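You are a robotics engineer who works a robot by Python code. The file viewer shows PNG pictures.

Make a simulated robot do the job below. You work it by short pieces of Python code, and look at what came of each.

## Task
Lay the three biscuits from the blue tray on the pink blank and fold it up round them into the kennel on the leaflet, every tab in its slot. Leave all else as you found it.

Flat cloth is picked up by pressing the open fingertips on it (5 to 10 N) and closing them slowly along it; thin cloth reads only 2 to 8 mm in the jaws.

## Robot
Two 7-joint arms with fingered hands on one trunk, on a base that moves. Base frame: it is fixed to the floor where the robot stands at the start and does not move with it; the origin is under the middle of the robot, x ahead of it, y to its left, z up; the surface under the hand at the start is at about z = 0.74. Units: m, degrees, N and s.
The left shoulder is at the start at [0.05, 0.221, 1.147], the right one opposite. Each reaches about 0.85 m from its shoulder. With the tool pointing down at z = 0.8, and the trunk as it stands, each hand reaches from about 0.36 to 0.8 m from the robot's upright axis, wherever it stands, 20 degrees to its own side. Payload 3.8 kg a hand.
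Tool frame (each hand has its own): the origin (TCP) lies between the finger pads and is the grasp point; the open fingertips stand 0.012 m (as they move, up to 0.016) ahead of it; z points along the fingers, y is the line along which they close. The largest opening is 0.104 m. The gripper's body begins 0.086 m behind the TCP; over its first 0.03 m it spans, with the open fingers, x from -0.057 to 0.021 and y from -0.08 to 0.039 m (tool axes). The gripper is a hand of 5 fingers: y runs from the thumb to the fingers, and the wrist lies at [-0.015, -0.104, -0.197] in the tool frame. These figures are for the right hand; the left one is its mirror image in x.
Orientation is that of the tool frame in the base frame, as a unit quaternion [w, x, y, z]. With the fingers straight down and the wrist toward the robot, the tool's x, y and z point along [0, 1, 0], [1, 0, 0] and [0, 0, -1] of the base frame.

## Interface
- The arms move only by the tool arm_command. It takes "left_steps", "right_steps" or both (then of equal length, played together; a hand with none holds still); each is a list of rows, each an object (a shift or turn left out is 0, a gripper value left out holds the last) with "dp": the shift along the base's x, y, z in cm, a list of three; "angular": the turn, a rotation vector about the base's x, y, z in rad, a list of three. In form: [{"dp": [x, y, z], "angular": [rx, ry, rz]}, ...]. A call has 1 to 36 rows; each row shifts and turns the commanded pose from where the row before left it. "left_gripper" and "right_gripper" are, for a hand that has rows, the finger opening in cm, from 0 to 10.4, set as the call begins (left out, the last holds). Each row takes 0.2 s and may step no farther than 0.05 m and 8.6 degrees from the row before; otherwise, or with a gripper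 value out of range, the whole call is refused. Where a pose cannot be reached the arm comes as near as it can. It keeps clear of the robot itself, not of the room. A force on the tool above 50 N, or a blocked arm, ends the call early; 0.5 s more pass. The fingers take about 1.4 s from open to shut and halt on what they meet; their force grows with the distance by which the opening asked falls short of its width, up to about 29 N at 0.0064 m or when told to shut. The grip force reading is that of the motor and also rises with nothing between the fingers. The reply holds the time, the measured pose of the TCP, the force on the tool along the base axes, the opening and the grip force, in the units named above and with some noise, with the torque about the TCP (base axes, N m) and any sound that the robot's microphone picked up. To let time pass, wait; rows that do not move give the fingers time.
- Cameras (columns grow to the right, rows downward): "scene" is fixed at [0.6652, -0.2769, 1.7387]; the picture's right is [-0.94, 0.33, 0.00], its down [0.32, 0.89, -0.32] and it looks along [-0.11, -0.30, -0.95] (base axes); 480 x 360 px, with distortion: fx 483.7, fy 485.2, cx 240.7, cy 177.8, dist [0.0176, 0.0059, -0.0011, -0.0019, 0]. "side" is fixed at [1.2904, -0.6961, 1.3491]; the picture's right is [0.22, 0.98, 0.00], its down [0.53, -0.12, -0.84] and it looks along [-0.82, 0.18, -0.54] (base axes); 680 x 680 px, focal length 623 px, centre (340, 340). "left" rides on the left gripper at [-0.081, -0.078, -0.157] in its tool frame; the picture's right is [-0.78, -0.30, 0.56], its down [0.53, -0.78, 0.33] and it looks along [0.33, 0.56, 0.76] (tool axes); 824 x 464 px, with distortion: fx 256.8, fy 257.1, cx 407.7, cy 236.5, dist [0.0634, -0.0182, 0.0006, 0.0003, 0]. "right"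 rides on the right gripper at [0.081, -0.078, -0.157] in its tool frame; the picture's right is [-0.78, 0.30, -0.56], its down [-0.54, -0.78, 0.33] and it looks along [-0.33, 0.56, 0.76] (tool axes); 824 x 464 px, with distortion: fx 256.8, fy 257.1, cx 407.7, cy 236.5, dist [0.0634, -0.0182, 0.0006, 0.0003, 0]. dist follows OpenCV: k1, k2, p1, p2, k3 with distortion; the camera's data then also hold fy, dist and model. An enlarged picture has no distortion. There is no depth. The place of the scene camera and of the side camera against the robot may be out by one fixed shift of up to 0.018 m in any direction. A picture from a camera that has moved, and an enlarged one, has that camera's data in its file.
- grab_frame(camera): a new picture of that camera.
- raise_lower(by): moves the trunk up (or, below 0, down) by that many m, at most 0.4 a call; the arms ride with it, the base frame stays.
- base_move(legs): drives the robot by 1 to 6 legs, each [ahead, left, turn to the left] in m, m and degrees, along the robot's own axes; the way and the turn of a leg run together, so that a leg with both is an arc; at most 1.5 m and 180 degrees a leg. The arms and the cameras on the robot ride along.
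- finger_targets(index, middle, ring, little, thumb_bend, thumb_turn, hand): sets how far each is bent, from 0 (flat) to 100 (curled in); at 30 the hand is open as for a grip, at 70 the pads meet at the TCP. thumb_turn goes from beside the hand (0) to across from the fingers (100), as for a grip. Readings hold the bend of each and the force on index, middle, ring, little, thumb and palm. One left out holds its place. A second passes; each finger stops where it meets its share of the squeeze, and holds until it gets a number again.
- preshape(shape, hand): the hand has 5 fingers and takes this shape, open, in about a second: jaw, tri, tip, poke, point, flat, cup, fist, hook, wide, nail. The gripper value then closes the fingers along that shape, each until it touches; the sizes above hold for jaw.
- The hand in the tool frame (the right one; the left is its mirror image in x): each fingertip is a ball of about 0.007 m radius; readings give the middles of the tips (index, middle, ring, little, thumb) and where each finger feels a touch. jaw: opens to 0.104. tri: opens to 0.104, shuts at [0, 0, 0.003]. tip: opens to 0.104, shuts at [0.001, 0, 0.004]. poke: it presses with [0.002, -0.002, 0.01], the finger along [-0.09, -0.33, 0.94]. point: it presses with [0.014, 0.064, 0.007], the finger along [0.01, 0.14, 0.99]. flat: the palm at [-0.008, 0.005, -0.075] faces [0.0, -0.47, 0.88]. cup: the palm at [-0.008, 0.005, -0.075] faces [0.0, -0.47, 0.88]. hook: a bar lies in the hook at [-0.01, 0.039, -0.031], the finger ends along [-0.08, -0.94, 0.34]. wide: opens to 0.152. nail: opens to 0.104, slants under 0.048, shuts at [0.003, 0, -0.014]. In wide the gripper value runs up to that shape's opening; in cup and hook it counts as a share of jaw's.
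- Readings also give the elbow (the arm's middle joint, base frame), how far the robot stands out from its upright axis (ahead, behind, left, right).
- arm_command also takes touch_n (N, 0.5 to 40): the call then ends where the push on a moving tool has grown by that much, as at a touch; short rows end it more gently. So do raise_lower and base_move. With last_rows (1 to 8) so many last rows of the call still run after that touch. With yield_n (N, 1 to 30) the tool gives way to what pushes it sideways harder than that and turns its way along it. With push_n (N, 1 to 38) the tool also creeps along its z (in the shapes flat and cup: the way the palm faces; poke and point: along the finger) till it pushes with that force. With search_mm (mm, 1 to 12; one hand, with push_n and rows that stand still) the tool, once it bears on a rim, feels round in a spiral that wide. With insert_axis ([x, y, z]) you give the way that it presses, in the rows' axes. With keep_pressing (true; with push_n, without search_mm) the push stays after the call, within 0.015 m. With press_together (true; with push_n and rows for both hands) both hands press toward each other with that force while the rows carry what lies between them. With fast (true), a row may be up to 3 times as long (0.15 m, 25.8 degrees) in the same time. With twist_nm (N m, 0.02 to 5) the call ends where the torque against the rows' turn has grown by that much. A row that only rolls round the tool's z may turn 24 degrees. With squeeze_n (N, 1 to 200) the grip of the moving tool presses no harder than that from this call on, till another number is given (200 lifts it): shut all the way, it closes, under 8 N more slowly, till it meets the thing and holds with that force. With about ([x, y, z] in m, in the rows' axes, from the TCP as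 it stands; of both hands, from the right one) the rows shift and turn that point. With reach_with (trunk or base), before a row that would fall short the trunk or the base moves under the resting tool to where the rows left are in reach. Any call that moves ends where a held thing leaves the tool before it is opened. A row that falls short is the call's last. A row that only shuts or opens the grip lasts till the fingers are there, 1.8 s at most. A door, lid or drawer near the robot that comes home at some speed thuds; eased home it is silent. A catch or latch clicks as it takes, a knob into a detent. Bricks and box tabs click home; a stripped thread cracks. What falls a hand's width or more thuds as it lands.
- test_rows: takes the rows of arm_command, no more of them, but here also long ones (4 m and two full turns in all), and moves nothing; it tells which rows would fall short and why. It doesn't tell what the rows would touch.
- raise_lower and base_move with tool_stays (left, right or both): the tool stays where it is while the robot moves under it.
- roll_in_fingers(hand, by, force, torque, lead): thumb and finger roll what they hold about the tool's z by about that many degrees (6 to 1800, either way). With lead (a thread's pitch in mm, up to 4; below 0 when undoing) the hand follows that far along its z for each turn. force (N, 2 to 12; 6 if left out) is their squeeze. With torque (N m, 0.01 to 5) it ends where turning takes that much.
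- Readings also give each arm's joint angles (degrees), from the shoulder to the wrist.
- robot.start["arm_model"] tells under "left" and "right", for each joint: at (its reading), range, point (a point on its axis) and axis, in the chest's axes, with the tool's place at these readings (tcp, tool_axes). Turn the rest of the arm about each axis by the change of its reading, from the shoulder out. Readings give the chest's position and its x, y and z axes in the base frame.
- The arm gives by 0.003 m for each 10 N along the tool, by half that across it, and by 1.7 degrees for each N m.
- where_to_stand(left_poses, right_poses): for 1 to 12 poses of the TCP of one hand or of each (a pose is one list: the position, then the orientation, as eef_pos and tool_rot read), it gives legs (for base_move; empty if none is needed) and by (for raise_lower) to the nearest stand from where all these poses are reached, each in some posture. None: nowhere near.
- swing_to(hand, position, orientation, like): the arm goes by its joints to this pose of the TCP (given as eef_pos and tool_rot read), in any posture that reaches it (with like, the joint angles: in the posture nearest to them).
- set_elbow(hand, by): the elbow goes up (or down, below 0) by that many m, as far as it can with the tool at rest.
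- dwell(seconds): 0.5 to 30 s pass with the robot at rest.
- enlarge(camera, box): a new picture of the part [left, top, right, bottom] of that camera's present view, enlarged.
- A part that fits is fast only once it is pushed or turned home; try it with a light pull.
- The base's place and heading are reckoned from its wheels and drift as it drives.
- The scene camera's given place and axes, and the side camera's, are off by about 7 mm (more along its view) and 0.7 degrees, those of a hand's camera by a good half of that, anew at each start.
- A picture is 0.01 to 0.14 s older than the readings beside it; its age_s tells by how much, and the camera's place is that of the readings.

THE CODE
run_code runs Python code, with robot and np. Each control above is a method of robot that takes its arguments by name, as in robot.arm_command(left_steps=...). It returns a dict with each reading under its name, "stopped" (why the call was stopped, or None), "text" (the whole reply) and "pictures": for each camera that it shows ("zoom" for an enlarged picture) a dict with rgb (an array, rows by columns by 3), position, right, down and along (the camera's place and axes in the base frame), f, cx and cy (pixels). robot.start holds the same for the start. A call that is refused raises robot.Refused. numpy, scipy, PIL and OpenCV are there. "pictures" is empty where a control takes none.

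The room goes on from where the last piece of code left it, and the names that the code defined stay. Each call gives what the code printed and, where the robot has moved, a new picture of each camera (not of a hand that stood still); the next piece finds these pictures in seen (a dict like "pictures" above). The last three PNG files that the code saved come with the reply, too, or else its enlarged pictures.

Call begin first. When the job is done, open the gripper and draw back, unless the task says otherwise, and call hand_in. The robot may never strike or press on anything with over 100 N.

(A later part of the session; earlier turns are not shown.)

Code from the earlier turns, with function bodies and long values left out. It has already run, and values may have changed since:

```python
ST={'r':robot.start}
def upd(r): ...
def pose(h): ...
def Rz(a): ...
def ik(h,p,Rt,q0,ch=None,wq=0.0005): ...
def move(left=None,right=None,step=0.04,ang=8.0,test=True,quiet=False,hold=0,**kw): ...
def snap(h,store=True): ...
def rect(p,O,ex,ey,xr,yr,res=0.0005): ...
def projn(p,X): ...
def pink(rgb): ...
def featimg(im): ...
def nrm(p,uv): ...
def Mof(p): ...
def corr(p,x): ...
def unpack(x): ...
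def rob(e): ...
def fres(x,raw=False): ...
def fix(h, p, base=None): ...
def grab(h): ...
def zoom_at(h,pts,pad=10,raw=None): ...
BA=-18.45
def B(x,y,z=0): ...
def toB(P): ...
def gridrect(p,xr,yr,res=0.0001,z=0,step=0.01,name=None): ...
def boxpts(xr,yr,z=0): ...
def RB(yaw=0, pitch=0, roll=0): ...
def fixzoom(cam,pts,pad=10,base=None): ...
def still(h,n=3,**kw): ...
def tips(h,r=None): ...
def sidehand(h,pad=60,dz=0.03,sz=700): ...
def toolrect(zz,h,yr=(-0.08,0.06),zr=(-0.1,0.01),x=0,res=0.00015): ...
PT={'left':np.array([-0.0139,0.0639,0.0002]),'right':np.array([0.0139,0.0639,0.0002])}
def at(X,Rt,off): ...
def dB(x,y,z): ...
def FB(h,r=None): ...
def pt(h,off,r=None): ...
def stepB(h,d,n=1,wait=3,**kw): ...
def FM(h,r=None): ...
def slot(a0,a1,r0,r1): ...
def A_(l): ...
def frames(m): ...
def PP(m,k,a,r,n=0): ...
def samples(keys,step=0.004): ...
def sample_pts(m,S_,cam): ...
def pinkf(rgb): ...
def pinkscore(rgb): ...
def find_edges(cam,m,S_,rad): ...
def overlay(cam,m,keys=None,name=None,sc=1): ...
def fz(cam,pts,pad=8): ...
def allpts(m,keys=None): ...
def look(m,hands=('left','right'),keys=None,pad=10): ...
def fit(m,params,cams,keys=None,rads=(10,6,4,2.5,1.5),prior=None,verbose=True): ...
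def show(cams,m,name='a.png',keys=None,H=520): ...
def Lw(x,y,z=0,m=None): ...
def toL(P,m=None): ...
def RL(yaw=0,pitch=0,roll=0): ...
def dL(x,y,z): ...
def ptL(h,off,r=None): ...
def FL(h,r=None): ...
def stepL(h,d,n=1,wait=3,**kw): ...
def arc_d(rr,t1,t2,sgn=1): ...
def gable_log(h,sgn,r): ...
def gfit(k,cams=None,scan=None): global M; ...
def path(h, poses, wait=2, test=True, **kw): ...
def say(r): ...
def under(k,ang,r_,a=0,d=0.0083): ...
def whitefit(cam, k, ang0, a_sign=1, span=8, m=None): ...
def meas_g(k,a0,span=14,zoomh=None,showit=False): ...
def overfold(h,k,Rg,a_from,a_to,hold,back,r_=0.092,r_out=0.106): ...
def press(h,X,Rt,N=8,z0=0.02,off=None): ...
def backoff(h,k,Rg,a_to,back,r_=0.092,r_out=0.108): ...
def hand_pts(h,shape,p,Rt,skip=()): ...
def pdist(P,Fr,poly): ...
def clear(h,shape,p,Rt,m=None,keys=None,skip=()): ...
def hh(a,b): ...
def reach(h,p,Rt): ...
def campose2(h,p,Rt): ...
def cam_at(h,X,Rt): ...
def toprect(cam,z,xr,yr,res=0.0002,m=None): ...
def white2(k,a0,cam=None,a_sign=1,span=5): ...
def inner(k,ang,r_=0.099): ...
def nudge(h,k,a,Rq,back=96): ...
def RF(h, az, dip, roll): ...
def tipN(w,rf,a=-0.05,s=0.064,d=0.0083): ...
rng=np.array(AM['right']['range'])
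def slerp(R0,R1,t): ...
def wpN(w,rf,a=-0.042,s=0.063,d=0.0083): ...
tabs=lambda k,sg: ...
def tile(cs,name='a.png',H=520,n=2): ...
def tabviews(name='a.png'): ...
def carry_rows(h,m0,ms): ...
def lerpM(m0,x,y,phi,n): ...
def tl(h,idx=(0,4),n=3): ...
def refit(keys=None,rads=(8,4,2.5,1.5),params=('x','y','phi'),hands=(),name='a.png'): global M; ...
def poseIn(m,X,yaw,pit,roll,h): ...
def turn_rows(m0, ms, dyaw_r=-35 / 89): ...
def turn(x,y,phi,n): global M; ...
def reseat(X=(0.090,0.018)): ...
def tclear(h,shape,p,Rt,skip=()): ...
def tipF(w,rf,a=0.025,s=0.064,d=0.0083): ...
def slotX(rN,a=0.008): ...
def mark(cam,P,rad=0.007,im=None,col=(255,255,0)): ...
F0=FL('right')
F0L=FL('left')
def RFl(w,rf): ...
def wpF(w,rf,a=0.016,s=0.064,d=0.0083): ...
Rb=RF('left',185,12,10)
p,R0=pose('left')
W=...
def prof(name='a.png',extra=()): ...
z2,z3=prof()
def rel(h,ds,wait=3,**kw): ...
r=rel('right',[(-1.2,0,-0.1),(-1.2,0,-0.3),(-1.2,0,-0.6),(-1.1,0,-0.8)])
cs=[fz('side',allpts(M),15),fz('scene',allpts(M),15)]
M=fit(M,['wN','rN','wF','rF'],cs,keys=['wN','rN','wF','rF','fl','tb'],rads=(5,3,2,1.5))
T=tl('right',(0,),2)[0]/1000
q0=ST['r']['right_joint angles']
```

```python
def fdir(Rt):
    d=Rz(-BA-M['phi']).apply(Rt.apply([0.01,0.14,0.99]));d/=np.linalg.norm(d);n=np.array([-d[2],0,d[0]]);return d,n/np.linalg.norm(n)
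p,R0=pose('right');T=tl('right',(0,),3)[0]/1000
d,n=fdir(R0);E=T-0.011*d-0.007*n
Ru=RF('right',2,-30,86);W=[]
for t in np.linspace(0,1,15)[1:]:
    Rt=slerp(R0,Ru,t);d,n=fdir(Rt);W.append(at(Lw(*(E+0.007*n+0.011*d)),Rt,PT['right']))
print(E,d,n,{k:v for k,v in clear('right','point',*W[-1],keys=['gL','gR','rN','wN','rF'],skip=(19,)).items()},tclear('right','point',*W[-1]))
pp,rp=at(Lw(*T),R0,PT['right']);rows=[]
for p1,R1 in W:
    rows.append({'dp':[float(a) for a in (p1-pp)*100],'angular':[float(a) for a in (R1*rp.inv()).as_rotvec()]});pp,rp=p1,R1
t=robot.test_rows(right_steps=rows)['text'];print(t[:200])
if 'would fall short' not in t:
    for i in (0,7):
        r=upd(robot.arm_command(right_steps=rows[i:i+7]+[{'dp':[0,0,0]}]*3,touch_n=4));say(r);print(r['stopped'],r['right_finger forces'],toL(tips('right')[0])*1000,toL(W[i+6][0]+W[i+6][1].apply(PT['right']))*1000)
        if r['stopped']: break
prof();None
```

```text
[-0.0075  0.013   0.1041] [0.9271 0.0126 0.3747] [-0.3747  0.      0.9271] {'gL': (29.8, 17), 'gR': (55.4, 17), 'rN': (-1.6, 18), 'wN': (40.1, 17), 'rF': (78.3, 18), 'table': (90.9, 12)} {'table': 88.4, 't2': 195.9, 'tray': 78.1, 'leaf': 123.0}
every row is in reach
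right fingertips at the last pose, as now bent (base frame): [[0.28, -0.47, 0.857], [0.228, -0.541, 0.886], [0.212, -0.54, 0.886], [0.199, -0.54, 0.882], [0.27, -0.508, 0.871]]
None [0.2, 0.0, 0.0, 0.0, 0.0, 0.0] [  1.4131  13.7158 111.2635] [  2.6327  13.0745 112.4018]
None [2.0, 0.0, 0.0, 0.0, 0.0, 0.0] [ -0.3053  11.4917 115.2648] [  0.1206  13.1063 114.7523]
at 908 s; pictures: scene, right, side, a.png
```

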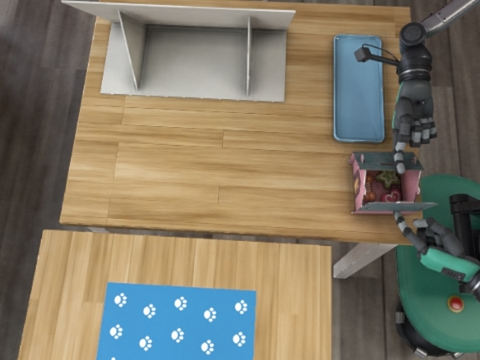

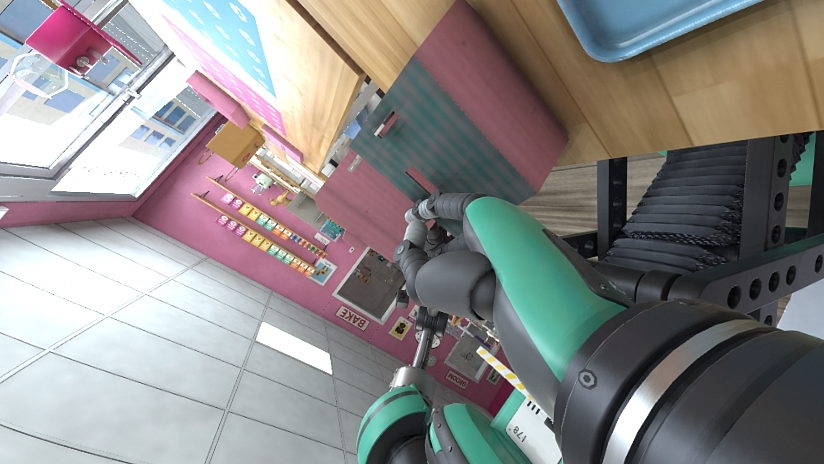

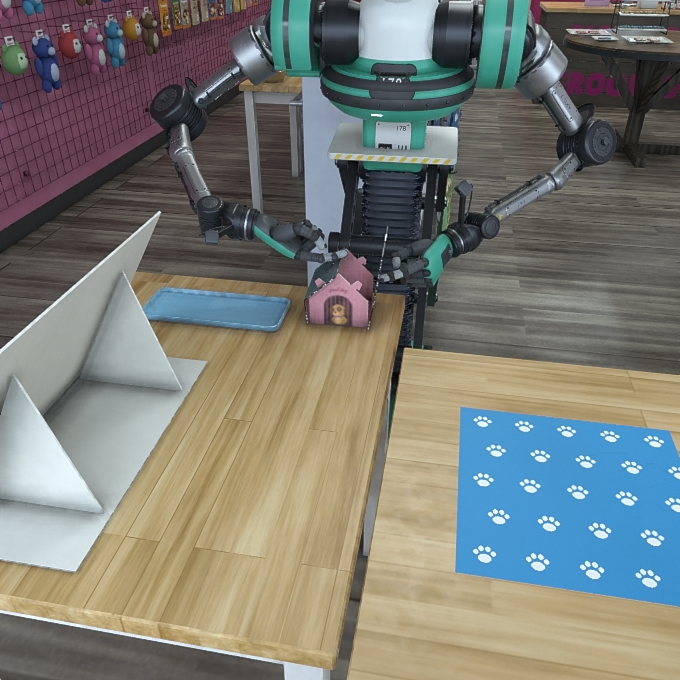

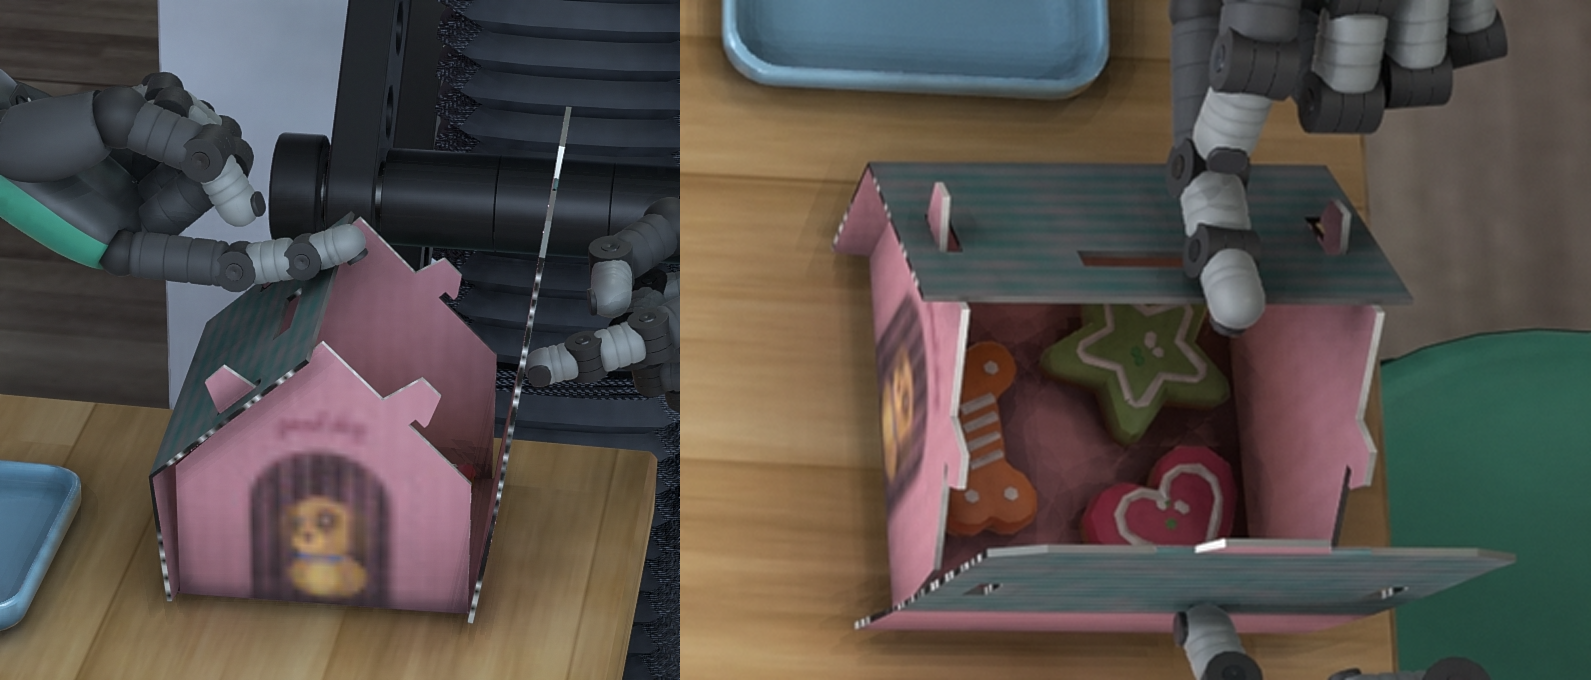

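```python
r=rel('right',[(-0.3,0,0.8)],wait=2)
r=rel('right',[(-1.4*0.927,0,-1.4*0.375)]*6)
r=rel('right',[(-1.4*0.927,0,-1.4*0.375)]*6)
prof();None
```

```text
right [0.06 0.07 1.57] 1.0 [ -0.1  12.4 112.6] | other 0.1 
right [0.65 0.07 0.97] 0.8 [ -9.2  13.3 113.3] | other 0.2 
right [ 1.32 -0.3   2.63] 2.8 [-16.   10.4 111.8] | other 0.1
at 913 s; pictures: scene, right, side, a.png
```

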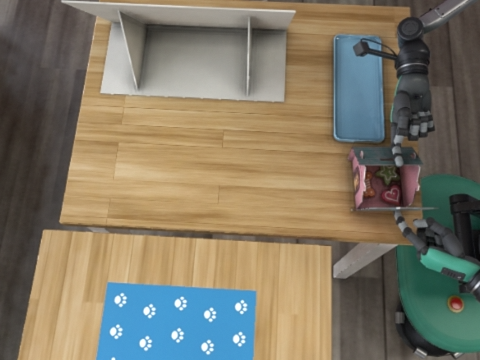

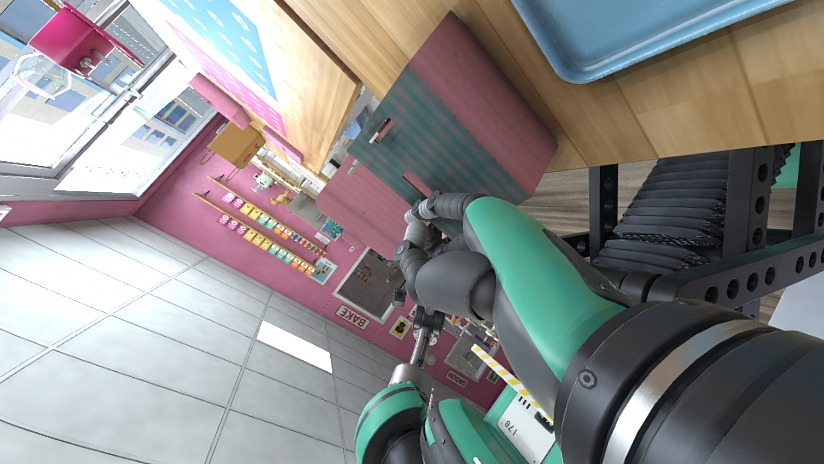

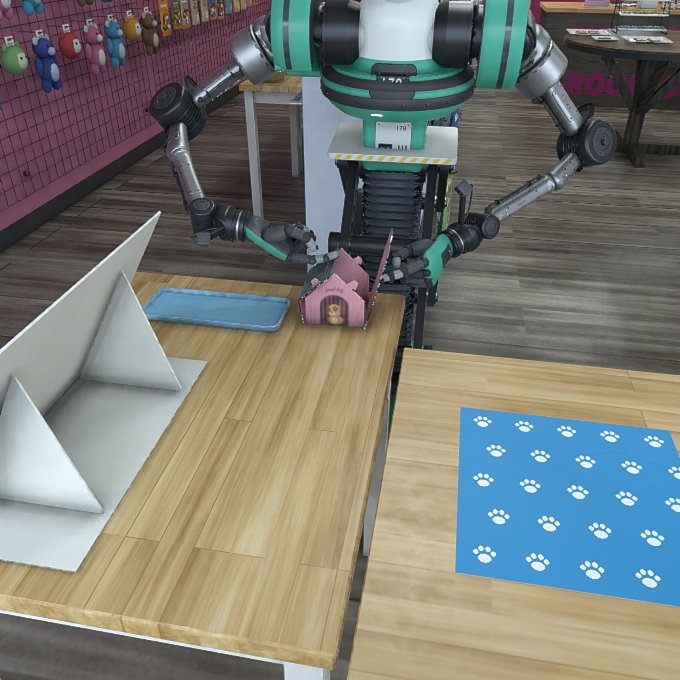

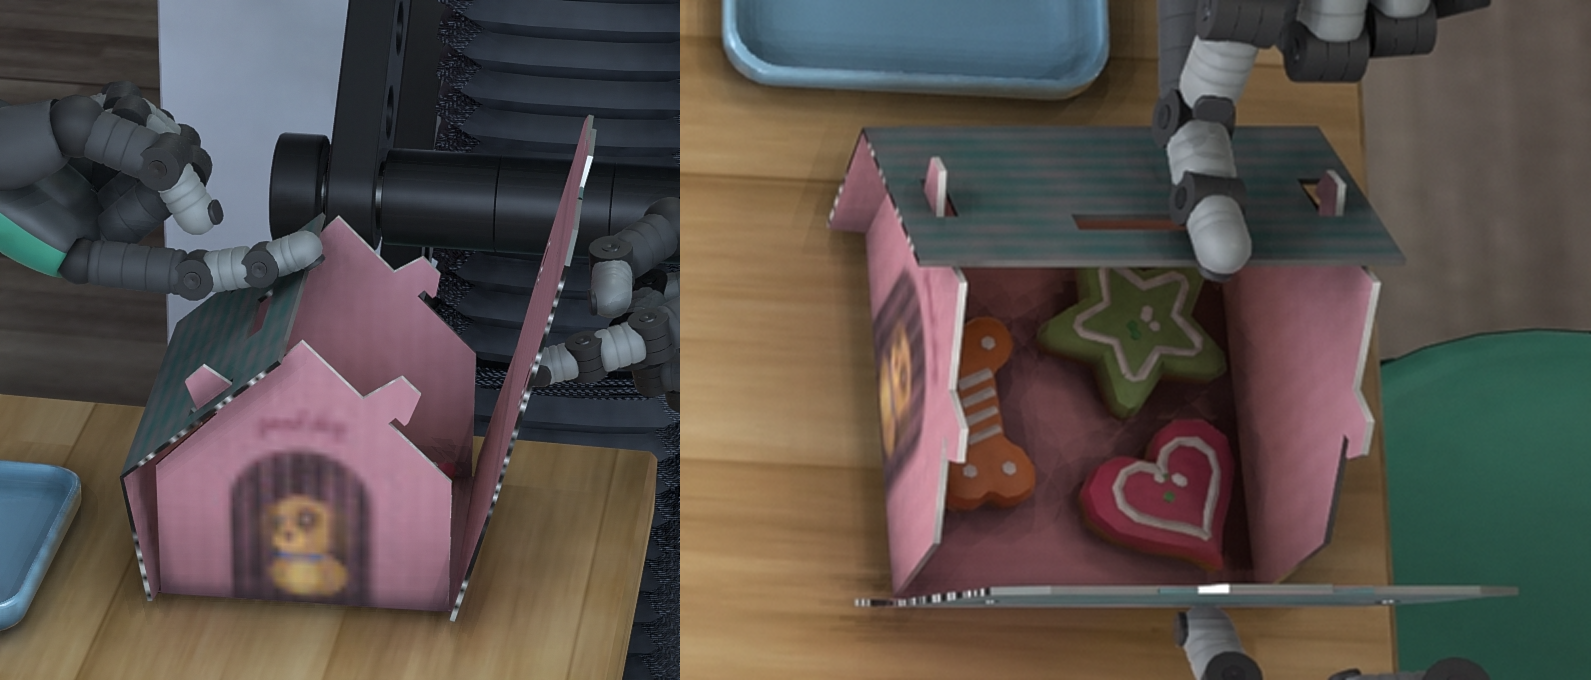

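```python
def upM(dy=0,dx=0,dphi=0):
    global M
    M['y']+=dy;M['x']+=dx;M['phi']+=dphi
    cs=[fz('side',allpts(M,['gR','gL']),25),fz('scene',allpts(M,['gR','gL']),25)]
    M=fit(M,['x','y','phi'],cs,keys=['gR','gL'],rads=(5,3,2,1.5));return cs
upM(-0.008)
def tipzoom(h='right',name='b.png'):
    T=tips(h)[0];return fz('side',[T],18)
Z=[tipzoom()]
r=rel('right',[(0,0,0.8)]*3,wait=4);Z.append(tipzoom())
r=rel('right',[(-1.0,0,0)]*3,wait=4);Z.append(tipzoom())
r=rel('right',[(-1.0,0,-0.3)]*3,wait=4);Z.append(tipzoom())
upM()
tile(Z,name='b.png');prof();None
```

```text
fit {'x': np.float64(-179.35), 'y': np.float64(-23.36), 'phi': np.float64(88.93)} [77, 50]
right [ 1.1  -0.04  2.42] 3.6 [ -7.7  11.3 110.4] | other 0.0 
right [ 0.87 -0.2   1.5 ] 1.3 [-11.6  10.8 111.5] | other 0.1 
right [ 0.63 -0.09  0.71] 0.7 [-14.6  11.  111.3] | other 0.1 
fit {'x': np.float64(-179.92), 'y': np.float64(-29.65), 'phi': np.float64(89.71)} [76, 49]
at 918 s; pictures: scene, right, side, b.png, a.png
```

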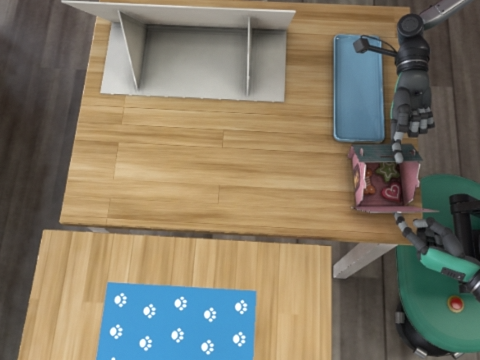

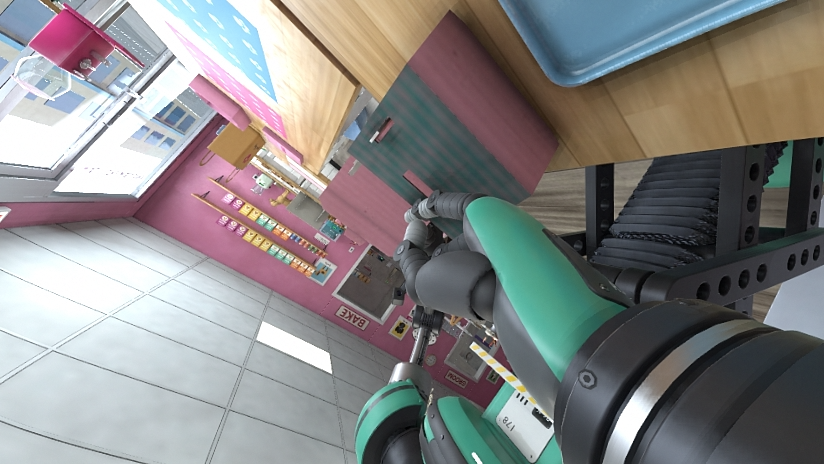

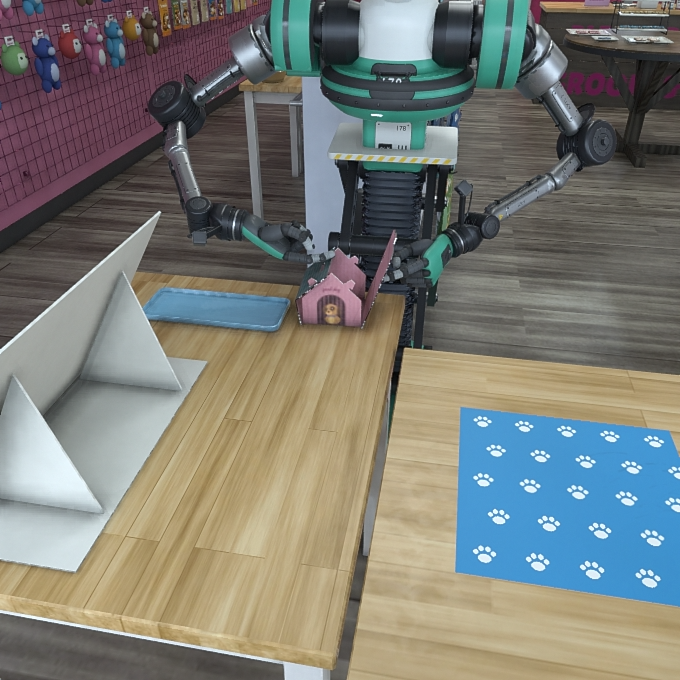

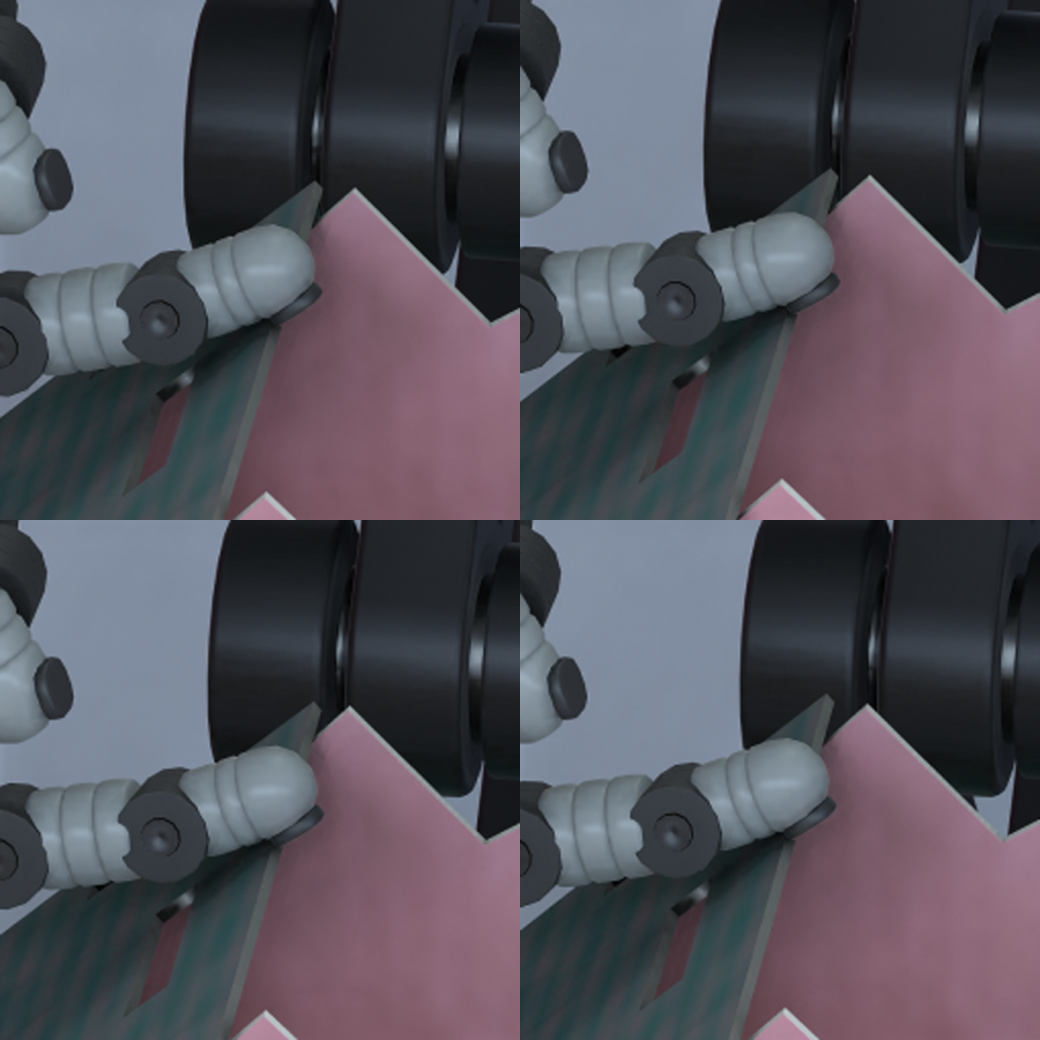

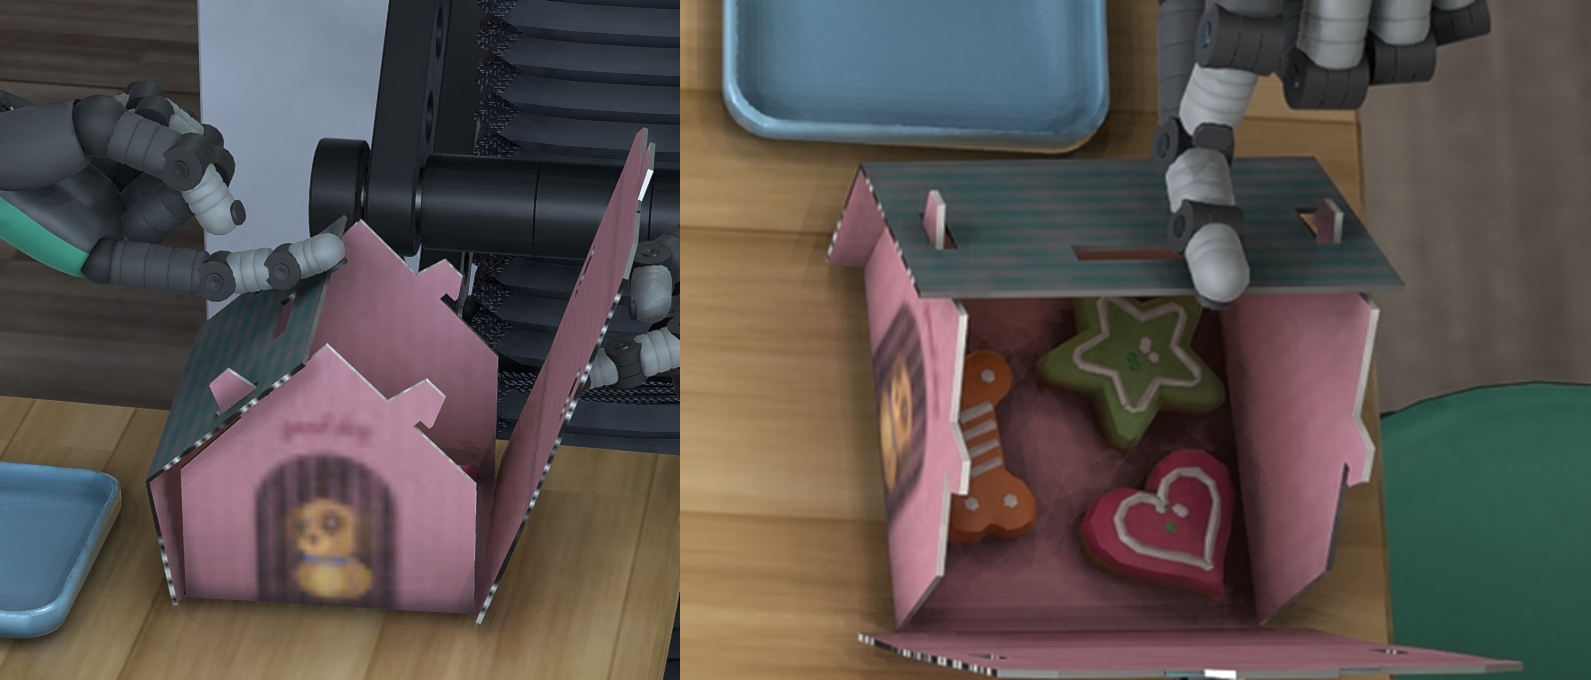

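```python
M.update(wN=78.5,rN=59,wF=66,rF=0)
T=tl('right',(0,),3)[0]/1000;p,R0=pose('right');d,n=fdir(R0);E=T-0.0015*d-0.0078*n;print(T,E)
q0=ST['r']['right_joint angles']
for az in (2,-15):
 for dip in(-42,-50,-58):
  for roll in (60,86,105):
    Rt=RF('right',az,dip,roll);d,n=fdir(Rt);w=at(Lw(*(E+0.0078*n+0.0015*d)),Rt,PT['right']);q,e1,e2=ik('right',*w,q0)
    print(az,dip,roll,np.degrees(np.arcsin(d[2])).round(),np.minimum(q-rng[:,0],rng[:,1]-q).min().round(),{k:v for k,v in clear('right','point',*w,keys=['gL','gR','rN','wN'],skip=(19,)).items()},tclear('right','point',*w))
```

```text
[-0.0077  0.0109  0.1107] [-0.0062  0.0109  0.1029]
2 -42 60 35.0 6.0 {'gL': (9.8, 0), 'gR': (54.8, 18), 'rN': (-2.5, 18), 'wN': (7.7, 11), 'table': (36.0, 14)} {'table': 35.6, 't2': 207.5, 'tray': 44.7, 'leaf': 188.8}
2 -42 86 34.0 8.0 {'gL': (27.2, 3), 'gR': (52.7, 17), 'rN': (-2.3, 18), 'wN': (22.9, 17), 'table': (61.7, 14)} {'table': 59.2, 't2': 207.4, 'tray': 47.3, 'leaf': 118.4}
2 -42 105 34.0 11.0 {'gL': (33.9, 18), 'gR': (45.0, 22), 'rN': (-2.4, 18), 'wN': (22.6, 17), 'table': (64.8, 14)} {'table': 62.3, 't2': 207.3, 'tray': 49.3, 'leaf': 73.9}
2 -50 60 43.0 3.0 {'gL': (5.5, 0), 'gR': (54.6, 18), 'rN': (-4.7, 18), 'wN': (-1.4, 3), 'table': (3.2, 14)} {'table': 4.3, 't2': 207.9, 'tray': 34.2, 'leaf': 188.8}
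2 -50 86 42.0 5.0 {'gL': (22.8, 3), 'gR': (52.6, 17), 'rN': (-4.4, 18), 'wN': (13.1, 17), 'table': (25.5, 14)} {'table': 23.0, 't2': 207.8, 'tray': 11.8, 'leaf': 118.5}
2 -50 105 42.0 8.0 {'gL': (33.6, 18), 'gR': (43.3, 22), 'rN': (-4.5, 18), 'wN': (12.7, 17), 'table': (28.2, 14)} {'table': 25.7, 't2': 207.7, 'tray': 12.7, 'leaf': 74.0}
2 -58 60 51.0 1.0 {'gL': (1.6, 0), 'gR': (54.4, 18), 'rN': (-8.3, 17), 'wN': (-7.6, 3), 'table': (-28.4, 14)} {'table': -20.6, 't2': 208.1, 'tray': 15.7, 'leaf': 189.0}
2 -58 86 50.0 2.0 {'gL': (18.8, 3), 'gR': (52.6, 17), 'rN': (-6.7, 17), 'wN': (2.8, 17), 'table': (-10.0, 14)} {'table': -12.5, 't2': 208.0, 'tray': -20.3, 'leaf': 118.7}
2 -58 105 50.0 6.0 {'gL': (32.9, 3), 'gR': (41.8, 22), 'rN': (-6.8, 17), 'wN': (2.3, 17), 'table': (-7.8, 14)} {'table': -10.3, 't2': 207.7, 'tray': -23.3, 'leaf': 74.3}
-15 -42 60 35.0 10.0 {'gL': (4.4, 0), 'gR': (58.7, 18), 'rN': (-3.0, 18), 'wN': (5.8, 0), 'table': (35.9, 14)} {'table': 41.5, 't2': 207.5, 'tray': 54.1, 'leaf': 255.1}
-15 -42 86 34.0 1.0 {'gL': (16.9, 0), 'gR': (57.6, 18), 'rN': (-2.6, 18), 'wN': (20.7, 0), 'table': (61.6, 14)} {'table': 61.6, 't2': 207.3, 'tray': 55.0, 'leaf': 185.2}
-15 -42 105 34.0 3.0 {'gL': (23.3, 17), 'gR': (56.5, 22), 'rN': (-2.5, 18), 'wN': (22.4, 17), 'table': (64.8, 14)} {'table': 62.3, 't2': 207.3, 'tray': 53.0, 'leaf': 137.0}
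-15 -50 60 43.0 4.0 {'gL': (1.0, 0), 'gR': (58.0, 18), 'rN': (-6.9, 0), 'wN': (-5.0, 0), 'table': (3.0, 14)} {'table': 31.6, 't2': 207.8, 'tray': 42.4, 'leaf': 254.8}
-15 -50 86 42.0 1.0 {'gL': (11.9, 0), 'gR': (57.0, 18), 'rN': (-4.7, 18), 'wN': (8.8, 0), 'table': (25.4, 14)} {'table': 26.4, 't2': 207.7, 'tray': 41.3, 'leaf': 184.6}
-15 -50 105 42.0 1.0 {'gL': (23.6, 0), 'gR': (55.2, 22), 'rN': (-4.6, 18), 'wN': (12.5, 17), 'table': (28.1, 14)} {'table': 25.6, 't2': 207.6, 'tray': 22.0, 'leaf': 135.8}
-15 -58 60 51.0 1.0 {'gL': (-0.7, 0), 'gR': (57.4, 18), 'rN': (-10.3, 17), 'wN': (-9.7, 10), 'table': (-28.6, 14)} {'table': 16.5, 't2': 208.0, 'tray': 32.5, 'leaf': 253.3}
-15 -58 86 50.0 1.0 {'gL': (7.6, 0), 'gR': (56.4, 18), 'rN': (-7.7, 17), 'wN': (-2.6, 0), 'table': (-10.1, 14)} {'table': -6.9, 't2': 208.0, 'tray': 10.4, 'leaf': 183.0}
-15 -58 105 50.0 1.0 {'gL': (18.8, 0), 'gR': (53.8, 22), 'rN': (-7.2, 17), 'wN': (2.1, 17), 'table': (-7.8, 14)} {'table': -10.3, 't2': 207.9, 'tray': -5.7, 'leaf': 133.5}
at 920 s; pictures: scene, right, side
```

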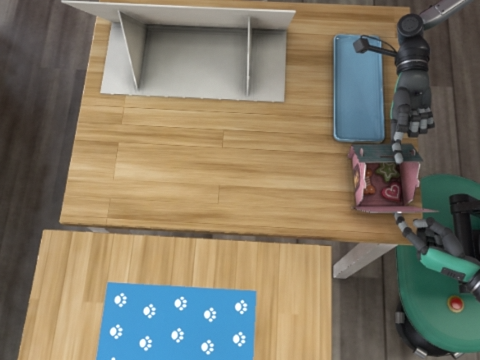

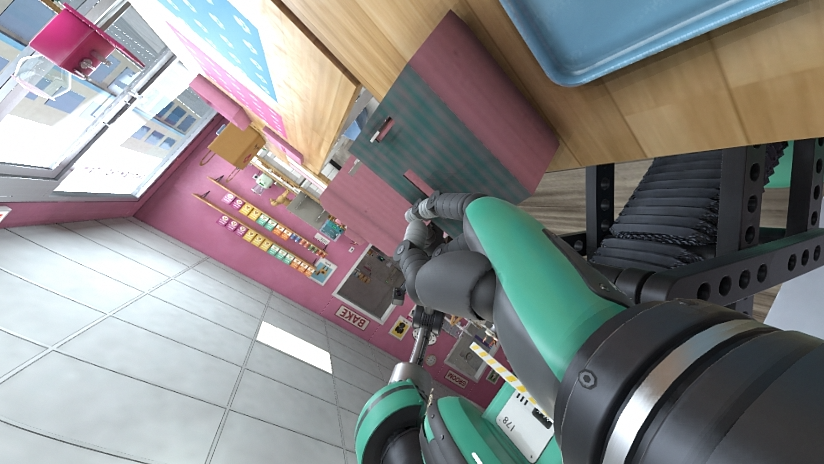

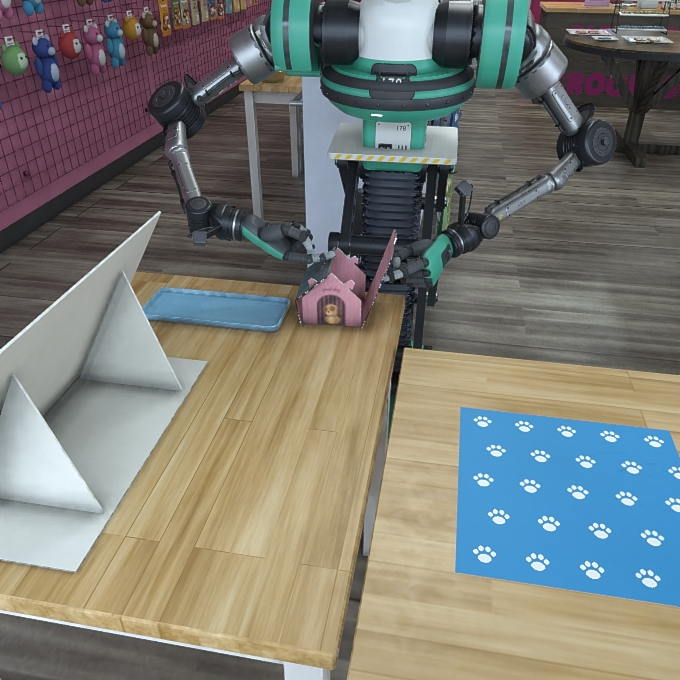

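```python
Z=[]
T0=Lw(*T);b0=29
for b in (32,35,38,41):
    r=upd(robot.finger_targets(hand='right',index=b));say(r)
    fts=[];P=[]
    for i in range(2):
        r=upd(robot.dwell(seconds=0.5));P.append(toL(tips('right')[0]));fts.append(r['right_fingertips'][0])
    th=np.radians(22+2.3*(b-b0));want=E+0.0078*np.array([-np.sin(th),0,np.cos(th)])+0.0015*np.array([np.cos(th),0,np.sin(th)])+[0,0,0.0003]
    e=(want-np.mean(P,0))*1000;e[1]*=0.5
    print(b,r['right_bend'][0],np.mean(fts,0)*1000,'tip',np.mean(P,0)*1000,'corr',e.round(1),r['right_finger forces'][0])
    r=rel('right',[e/3]*3,wait=3,touch_n=3);Z.append(tipzoom())
tile(Z,name='b.png');prof();None
```

```text
32 33.0 [ 6.2 55.1  4.1] tip [ -8.2102  18.6175 118.43  ] corr [-0.4 -3.9 -7.7] 0.3
right [ 0.78 -0.34  1.34] 2.3 [ -8.1  15.2 112.8] | other 0.0 
35 33.0 [ 5.9 54.1  3.3] tip [ -7.6996  15.4767 112.8976] corr [-1.8 -2.3 -2.5] 2.1
right [1.84 0.46 3.6 ] 3.9 [ -8.5  14.7 112.8] | other 0.0 
38 38.0 [ 6.  47.9  4.7] tip [-12.4544  13.3805 114.8986] corr [ 2.1 -1.2 -4.9] 0.2
right [-0.89  0.71  2.81] 4.3 [-10.8  13.  109.7] | other 0.1 stopped in row 5 (right hand): the force on the tool changed by as much as was asked; the commanded pose now lies on the row's line, as far along as the tool got
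41 41.0 [ 6.5  43.85  3.8 ] tip [-13.8028  13.1021 113.1113] corr [ 2.7 -1.1 -3.7] 0.4
right [-0.3  -0.27  1.74] 2.9 [ -9.4  11.8 110.5] | other 0.0
at 935 s; pictures: scene, right, side, b.png, a.png
```

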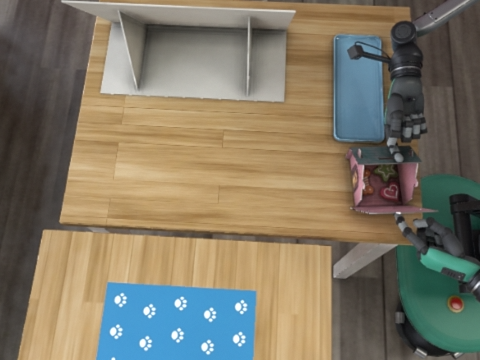

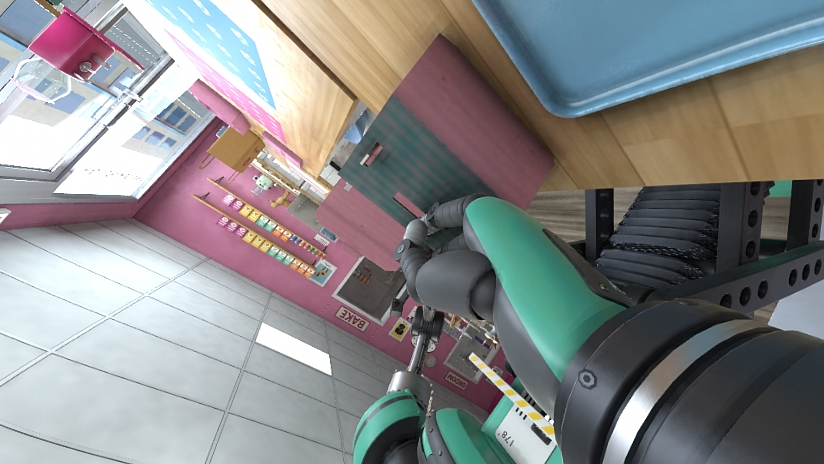

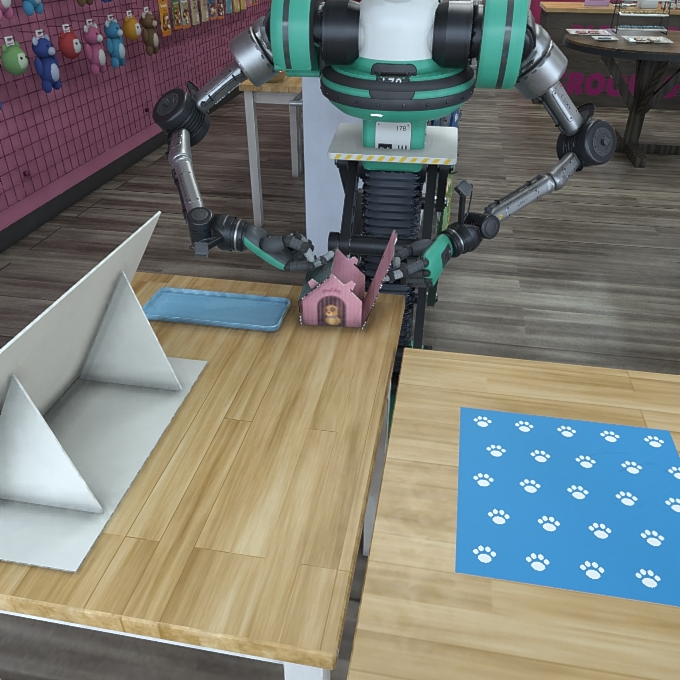

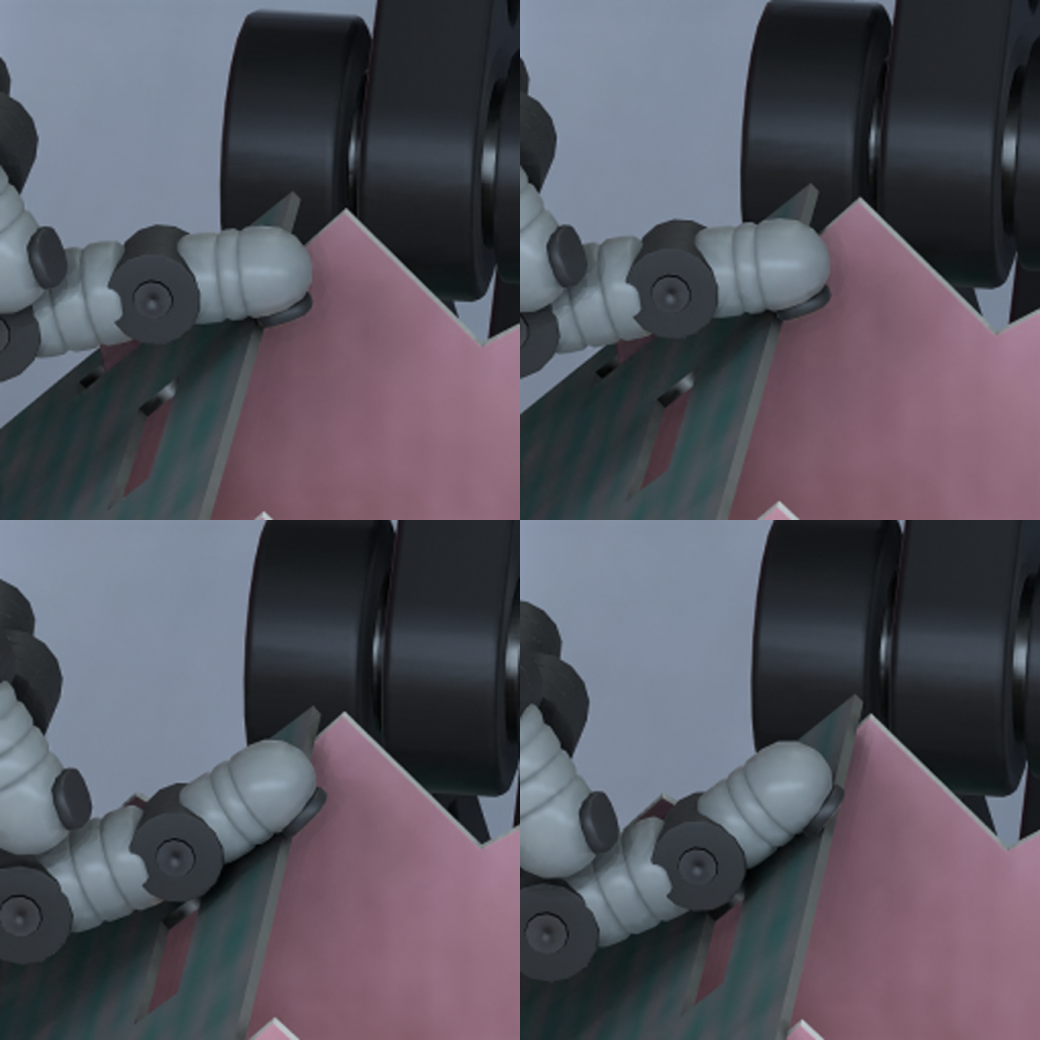

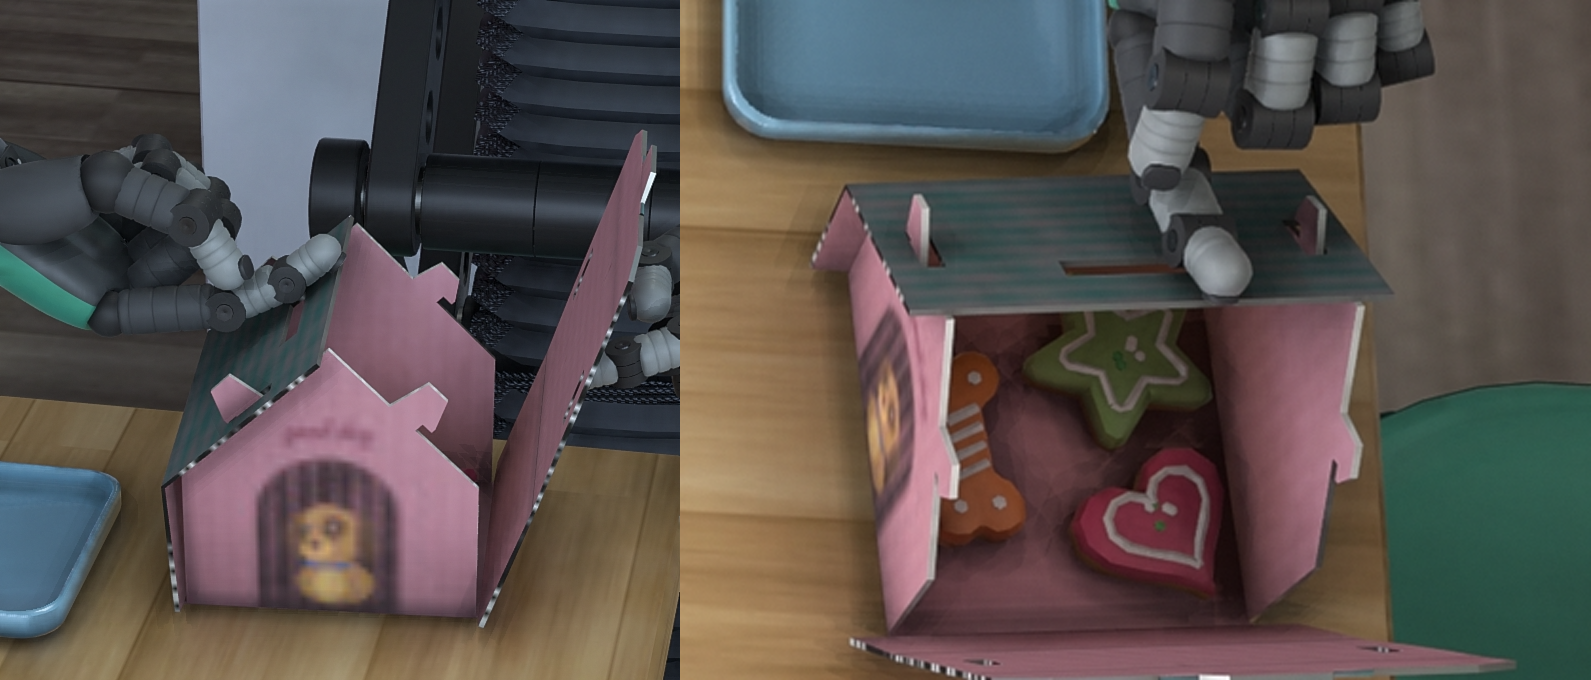

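```python
r=rel('right',[(1.2,0,0.05)]*10,wait=3,touch_n=3)
upM(0.008,0.002,1.5)
print('left tip',tl('left',(0,),1),'right tip',tl('right',(0,),1))
e=np.array([62.5,12,69])-tl('left',(0,),1)[0];n_=int(abs(e[0])/1.2)+1
r=rel('left',[e/n_]*n_,wait=3,touch_n=3)
upM()
print('left tip',tl('left',(0,),1),'right tip',tl('right',(0,),1),FL('right')-F0)
prof();None
```

```text
right [-0.02 -0.24  0.37] 0.1 [  2.1  12.2 111.7] | other 0.2 
fit {'x': np.float64(-176.91), 'y': np.float64(-17.72), 'phi': np.float64(89.85)} [75, 44]
left tip [[76.3 13.3 68.5]] right tip [[ -9.9  15.1 111.8]]
left [ 0.5   0.41 -0.27] 0.3 [64.  12.3 68.1] | other 0.2 
fit {'x': np.float64(-176.99), 'y': np.float64(-18.58), 'phi': np.float64(90.55)} [70, 34]
left tip [[65.  11.4 68.1]] right tip [[ -8.9  15.1 111.8]] [-0.0673 -0.01    0.47  ]
at 944 s; pictures: scene, right, left, side, a.png
```

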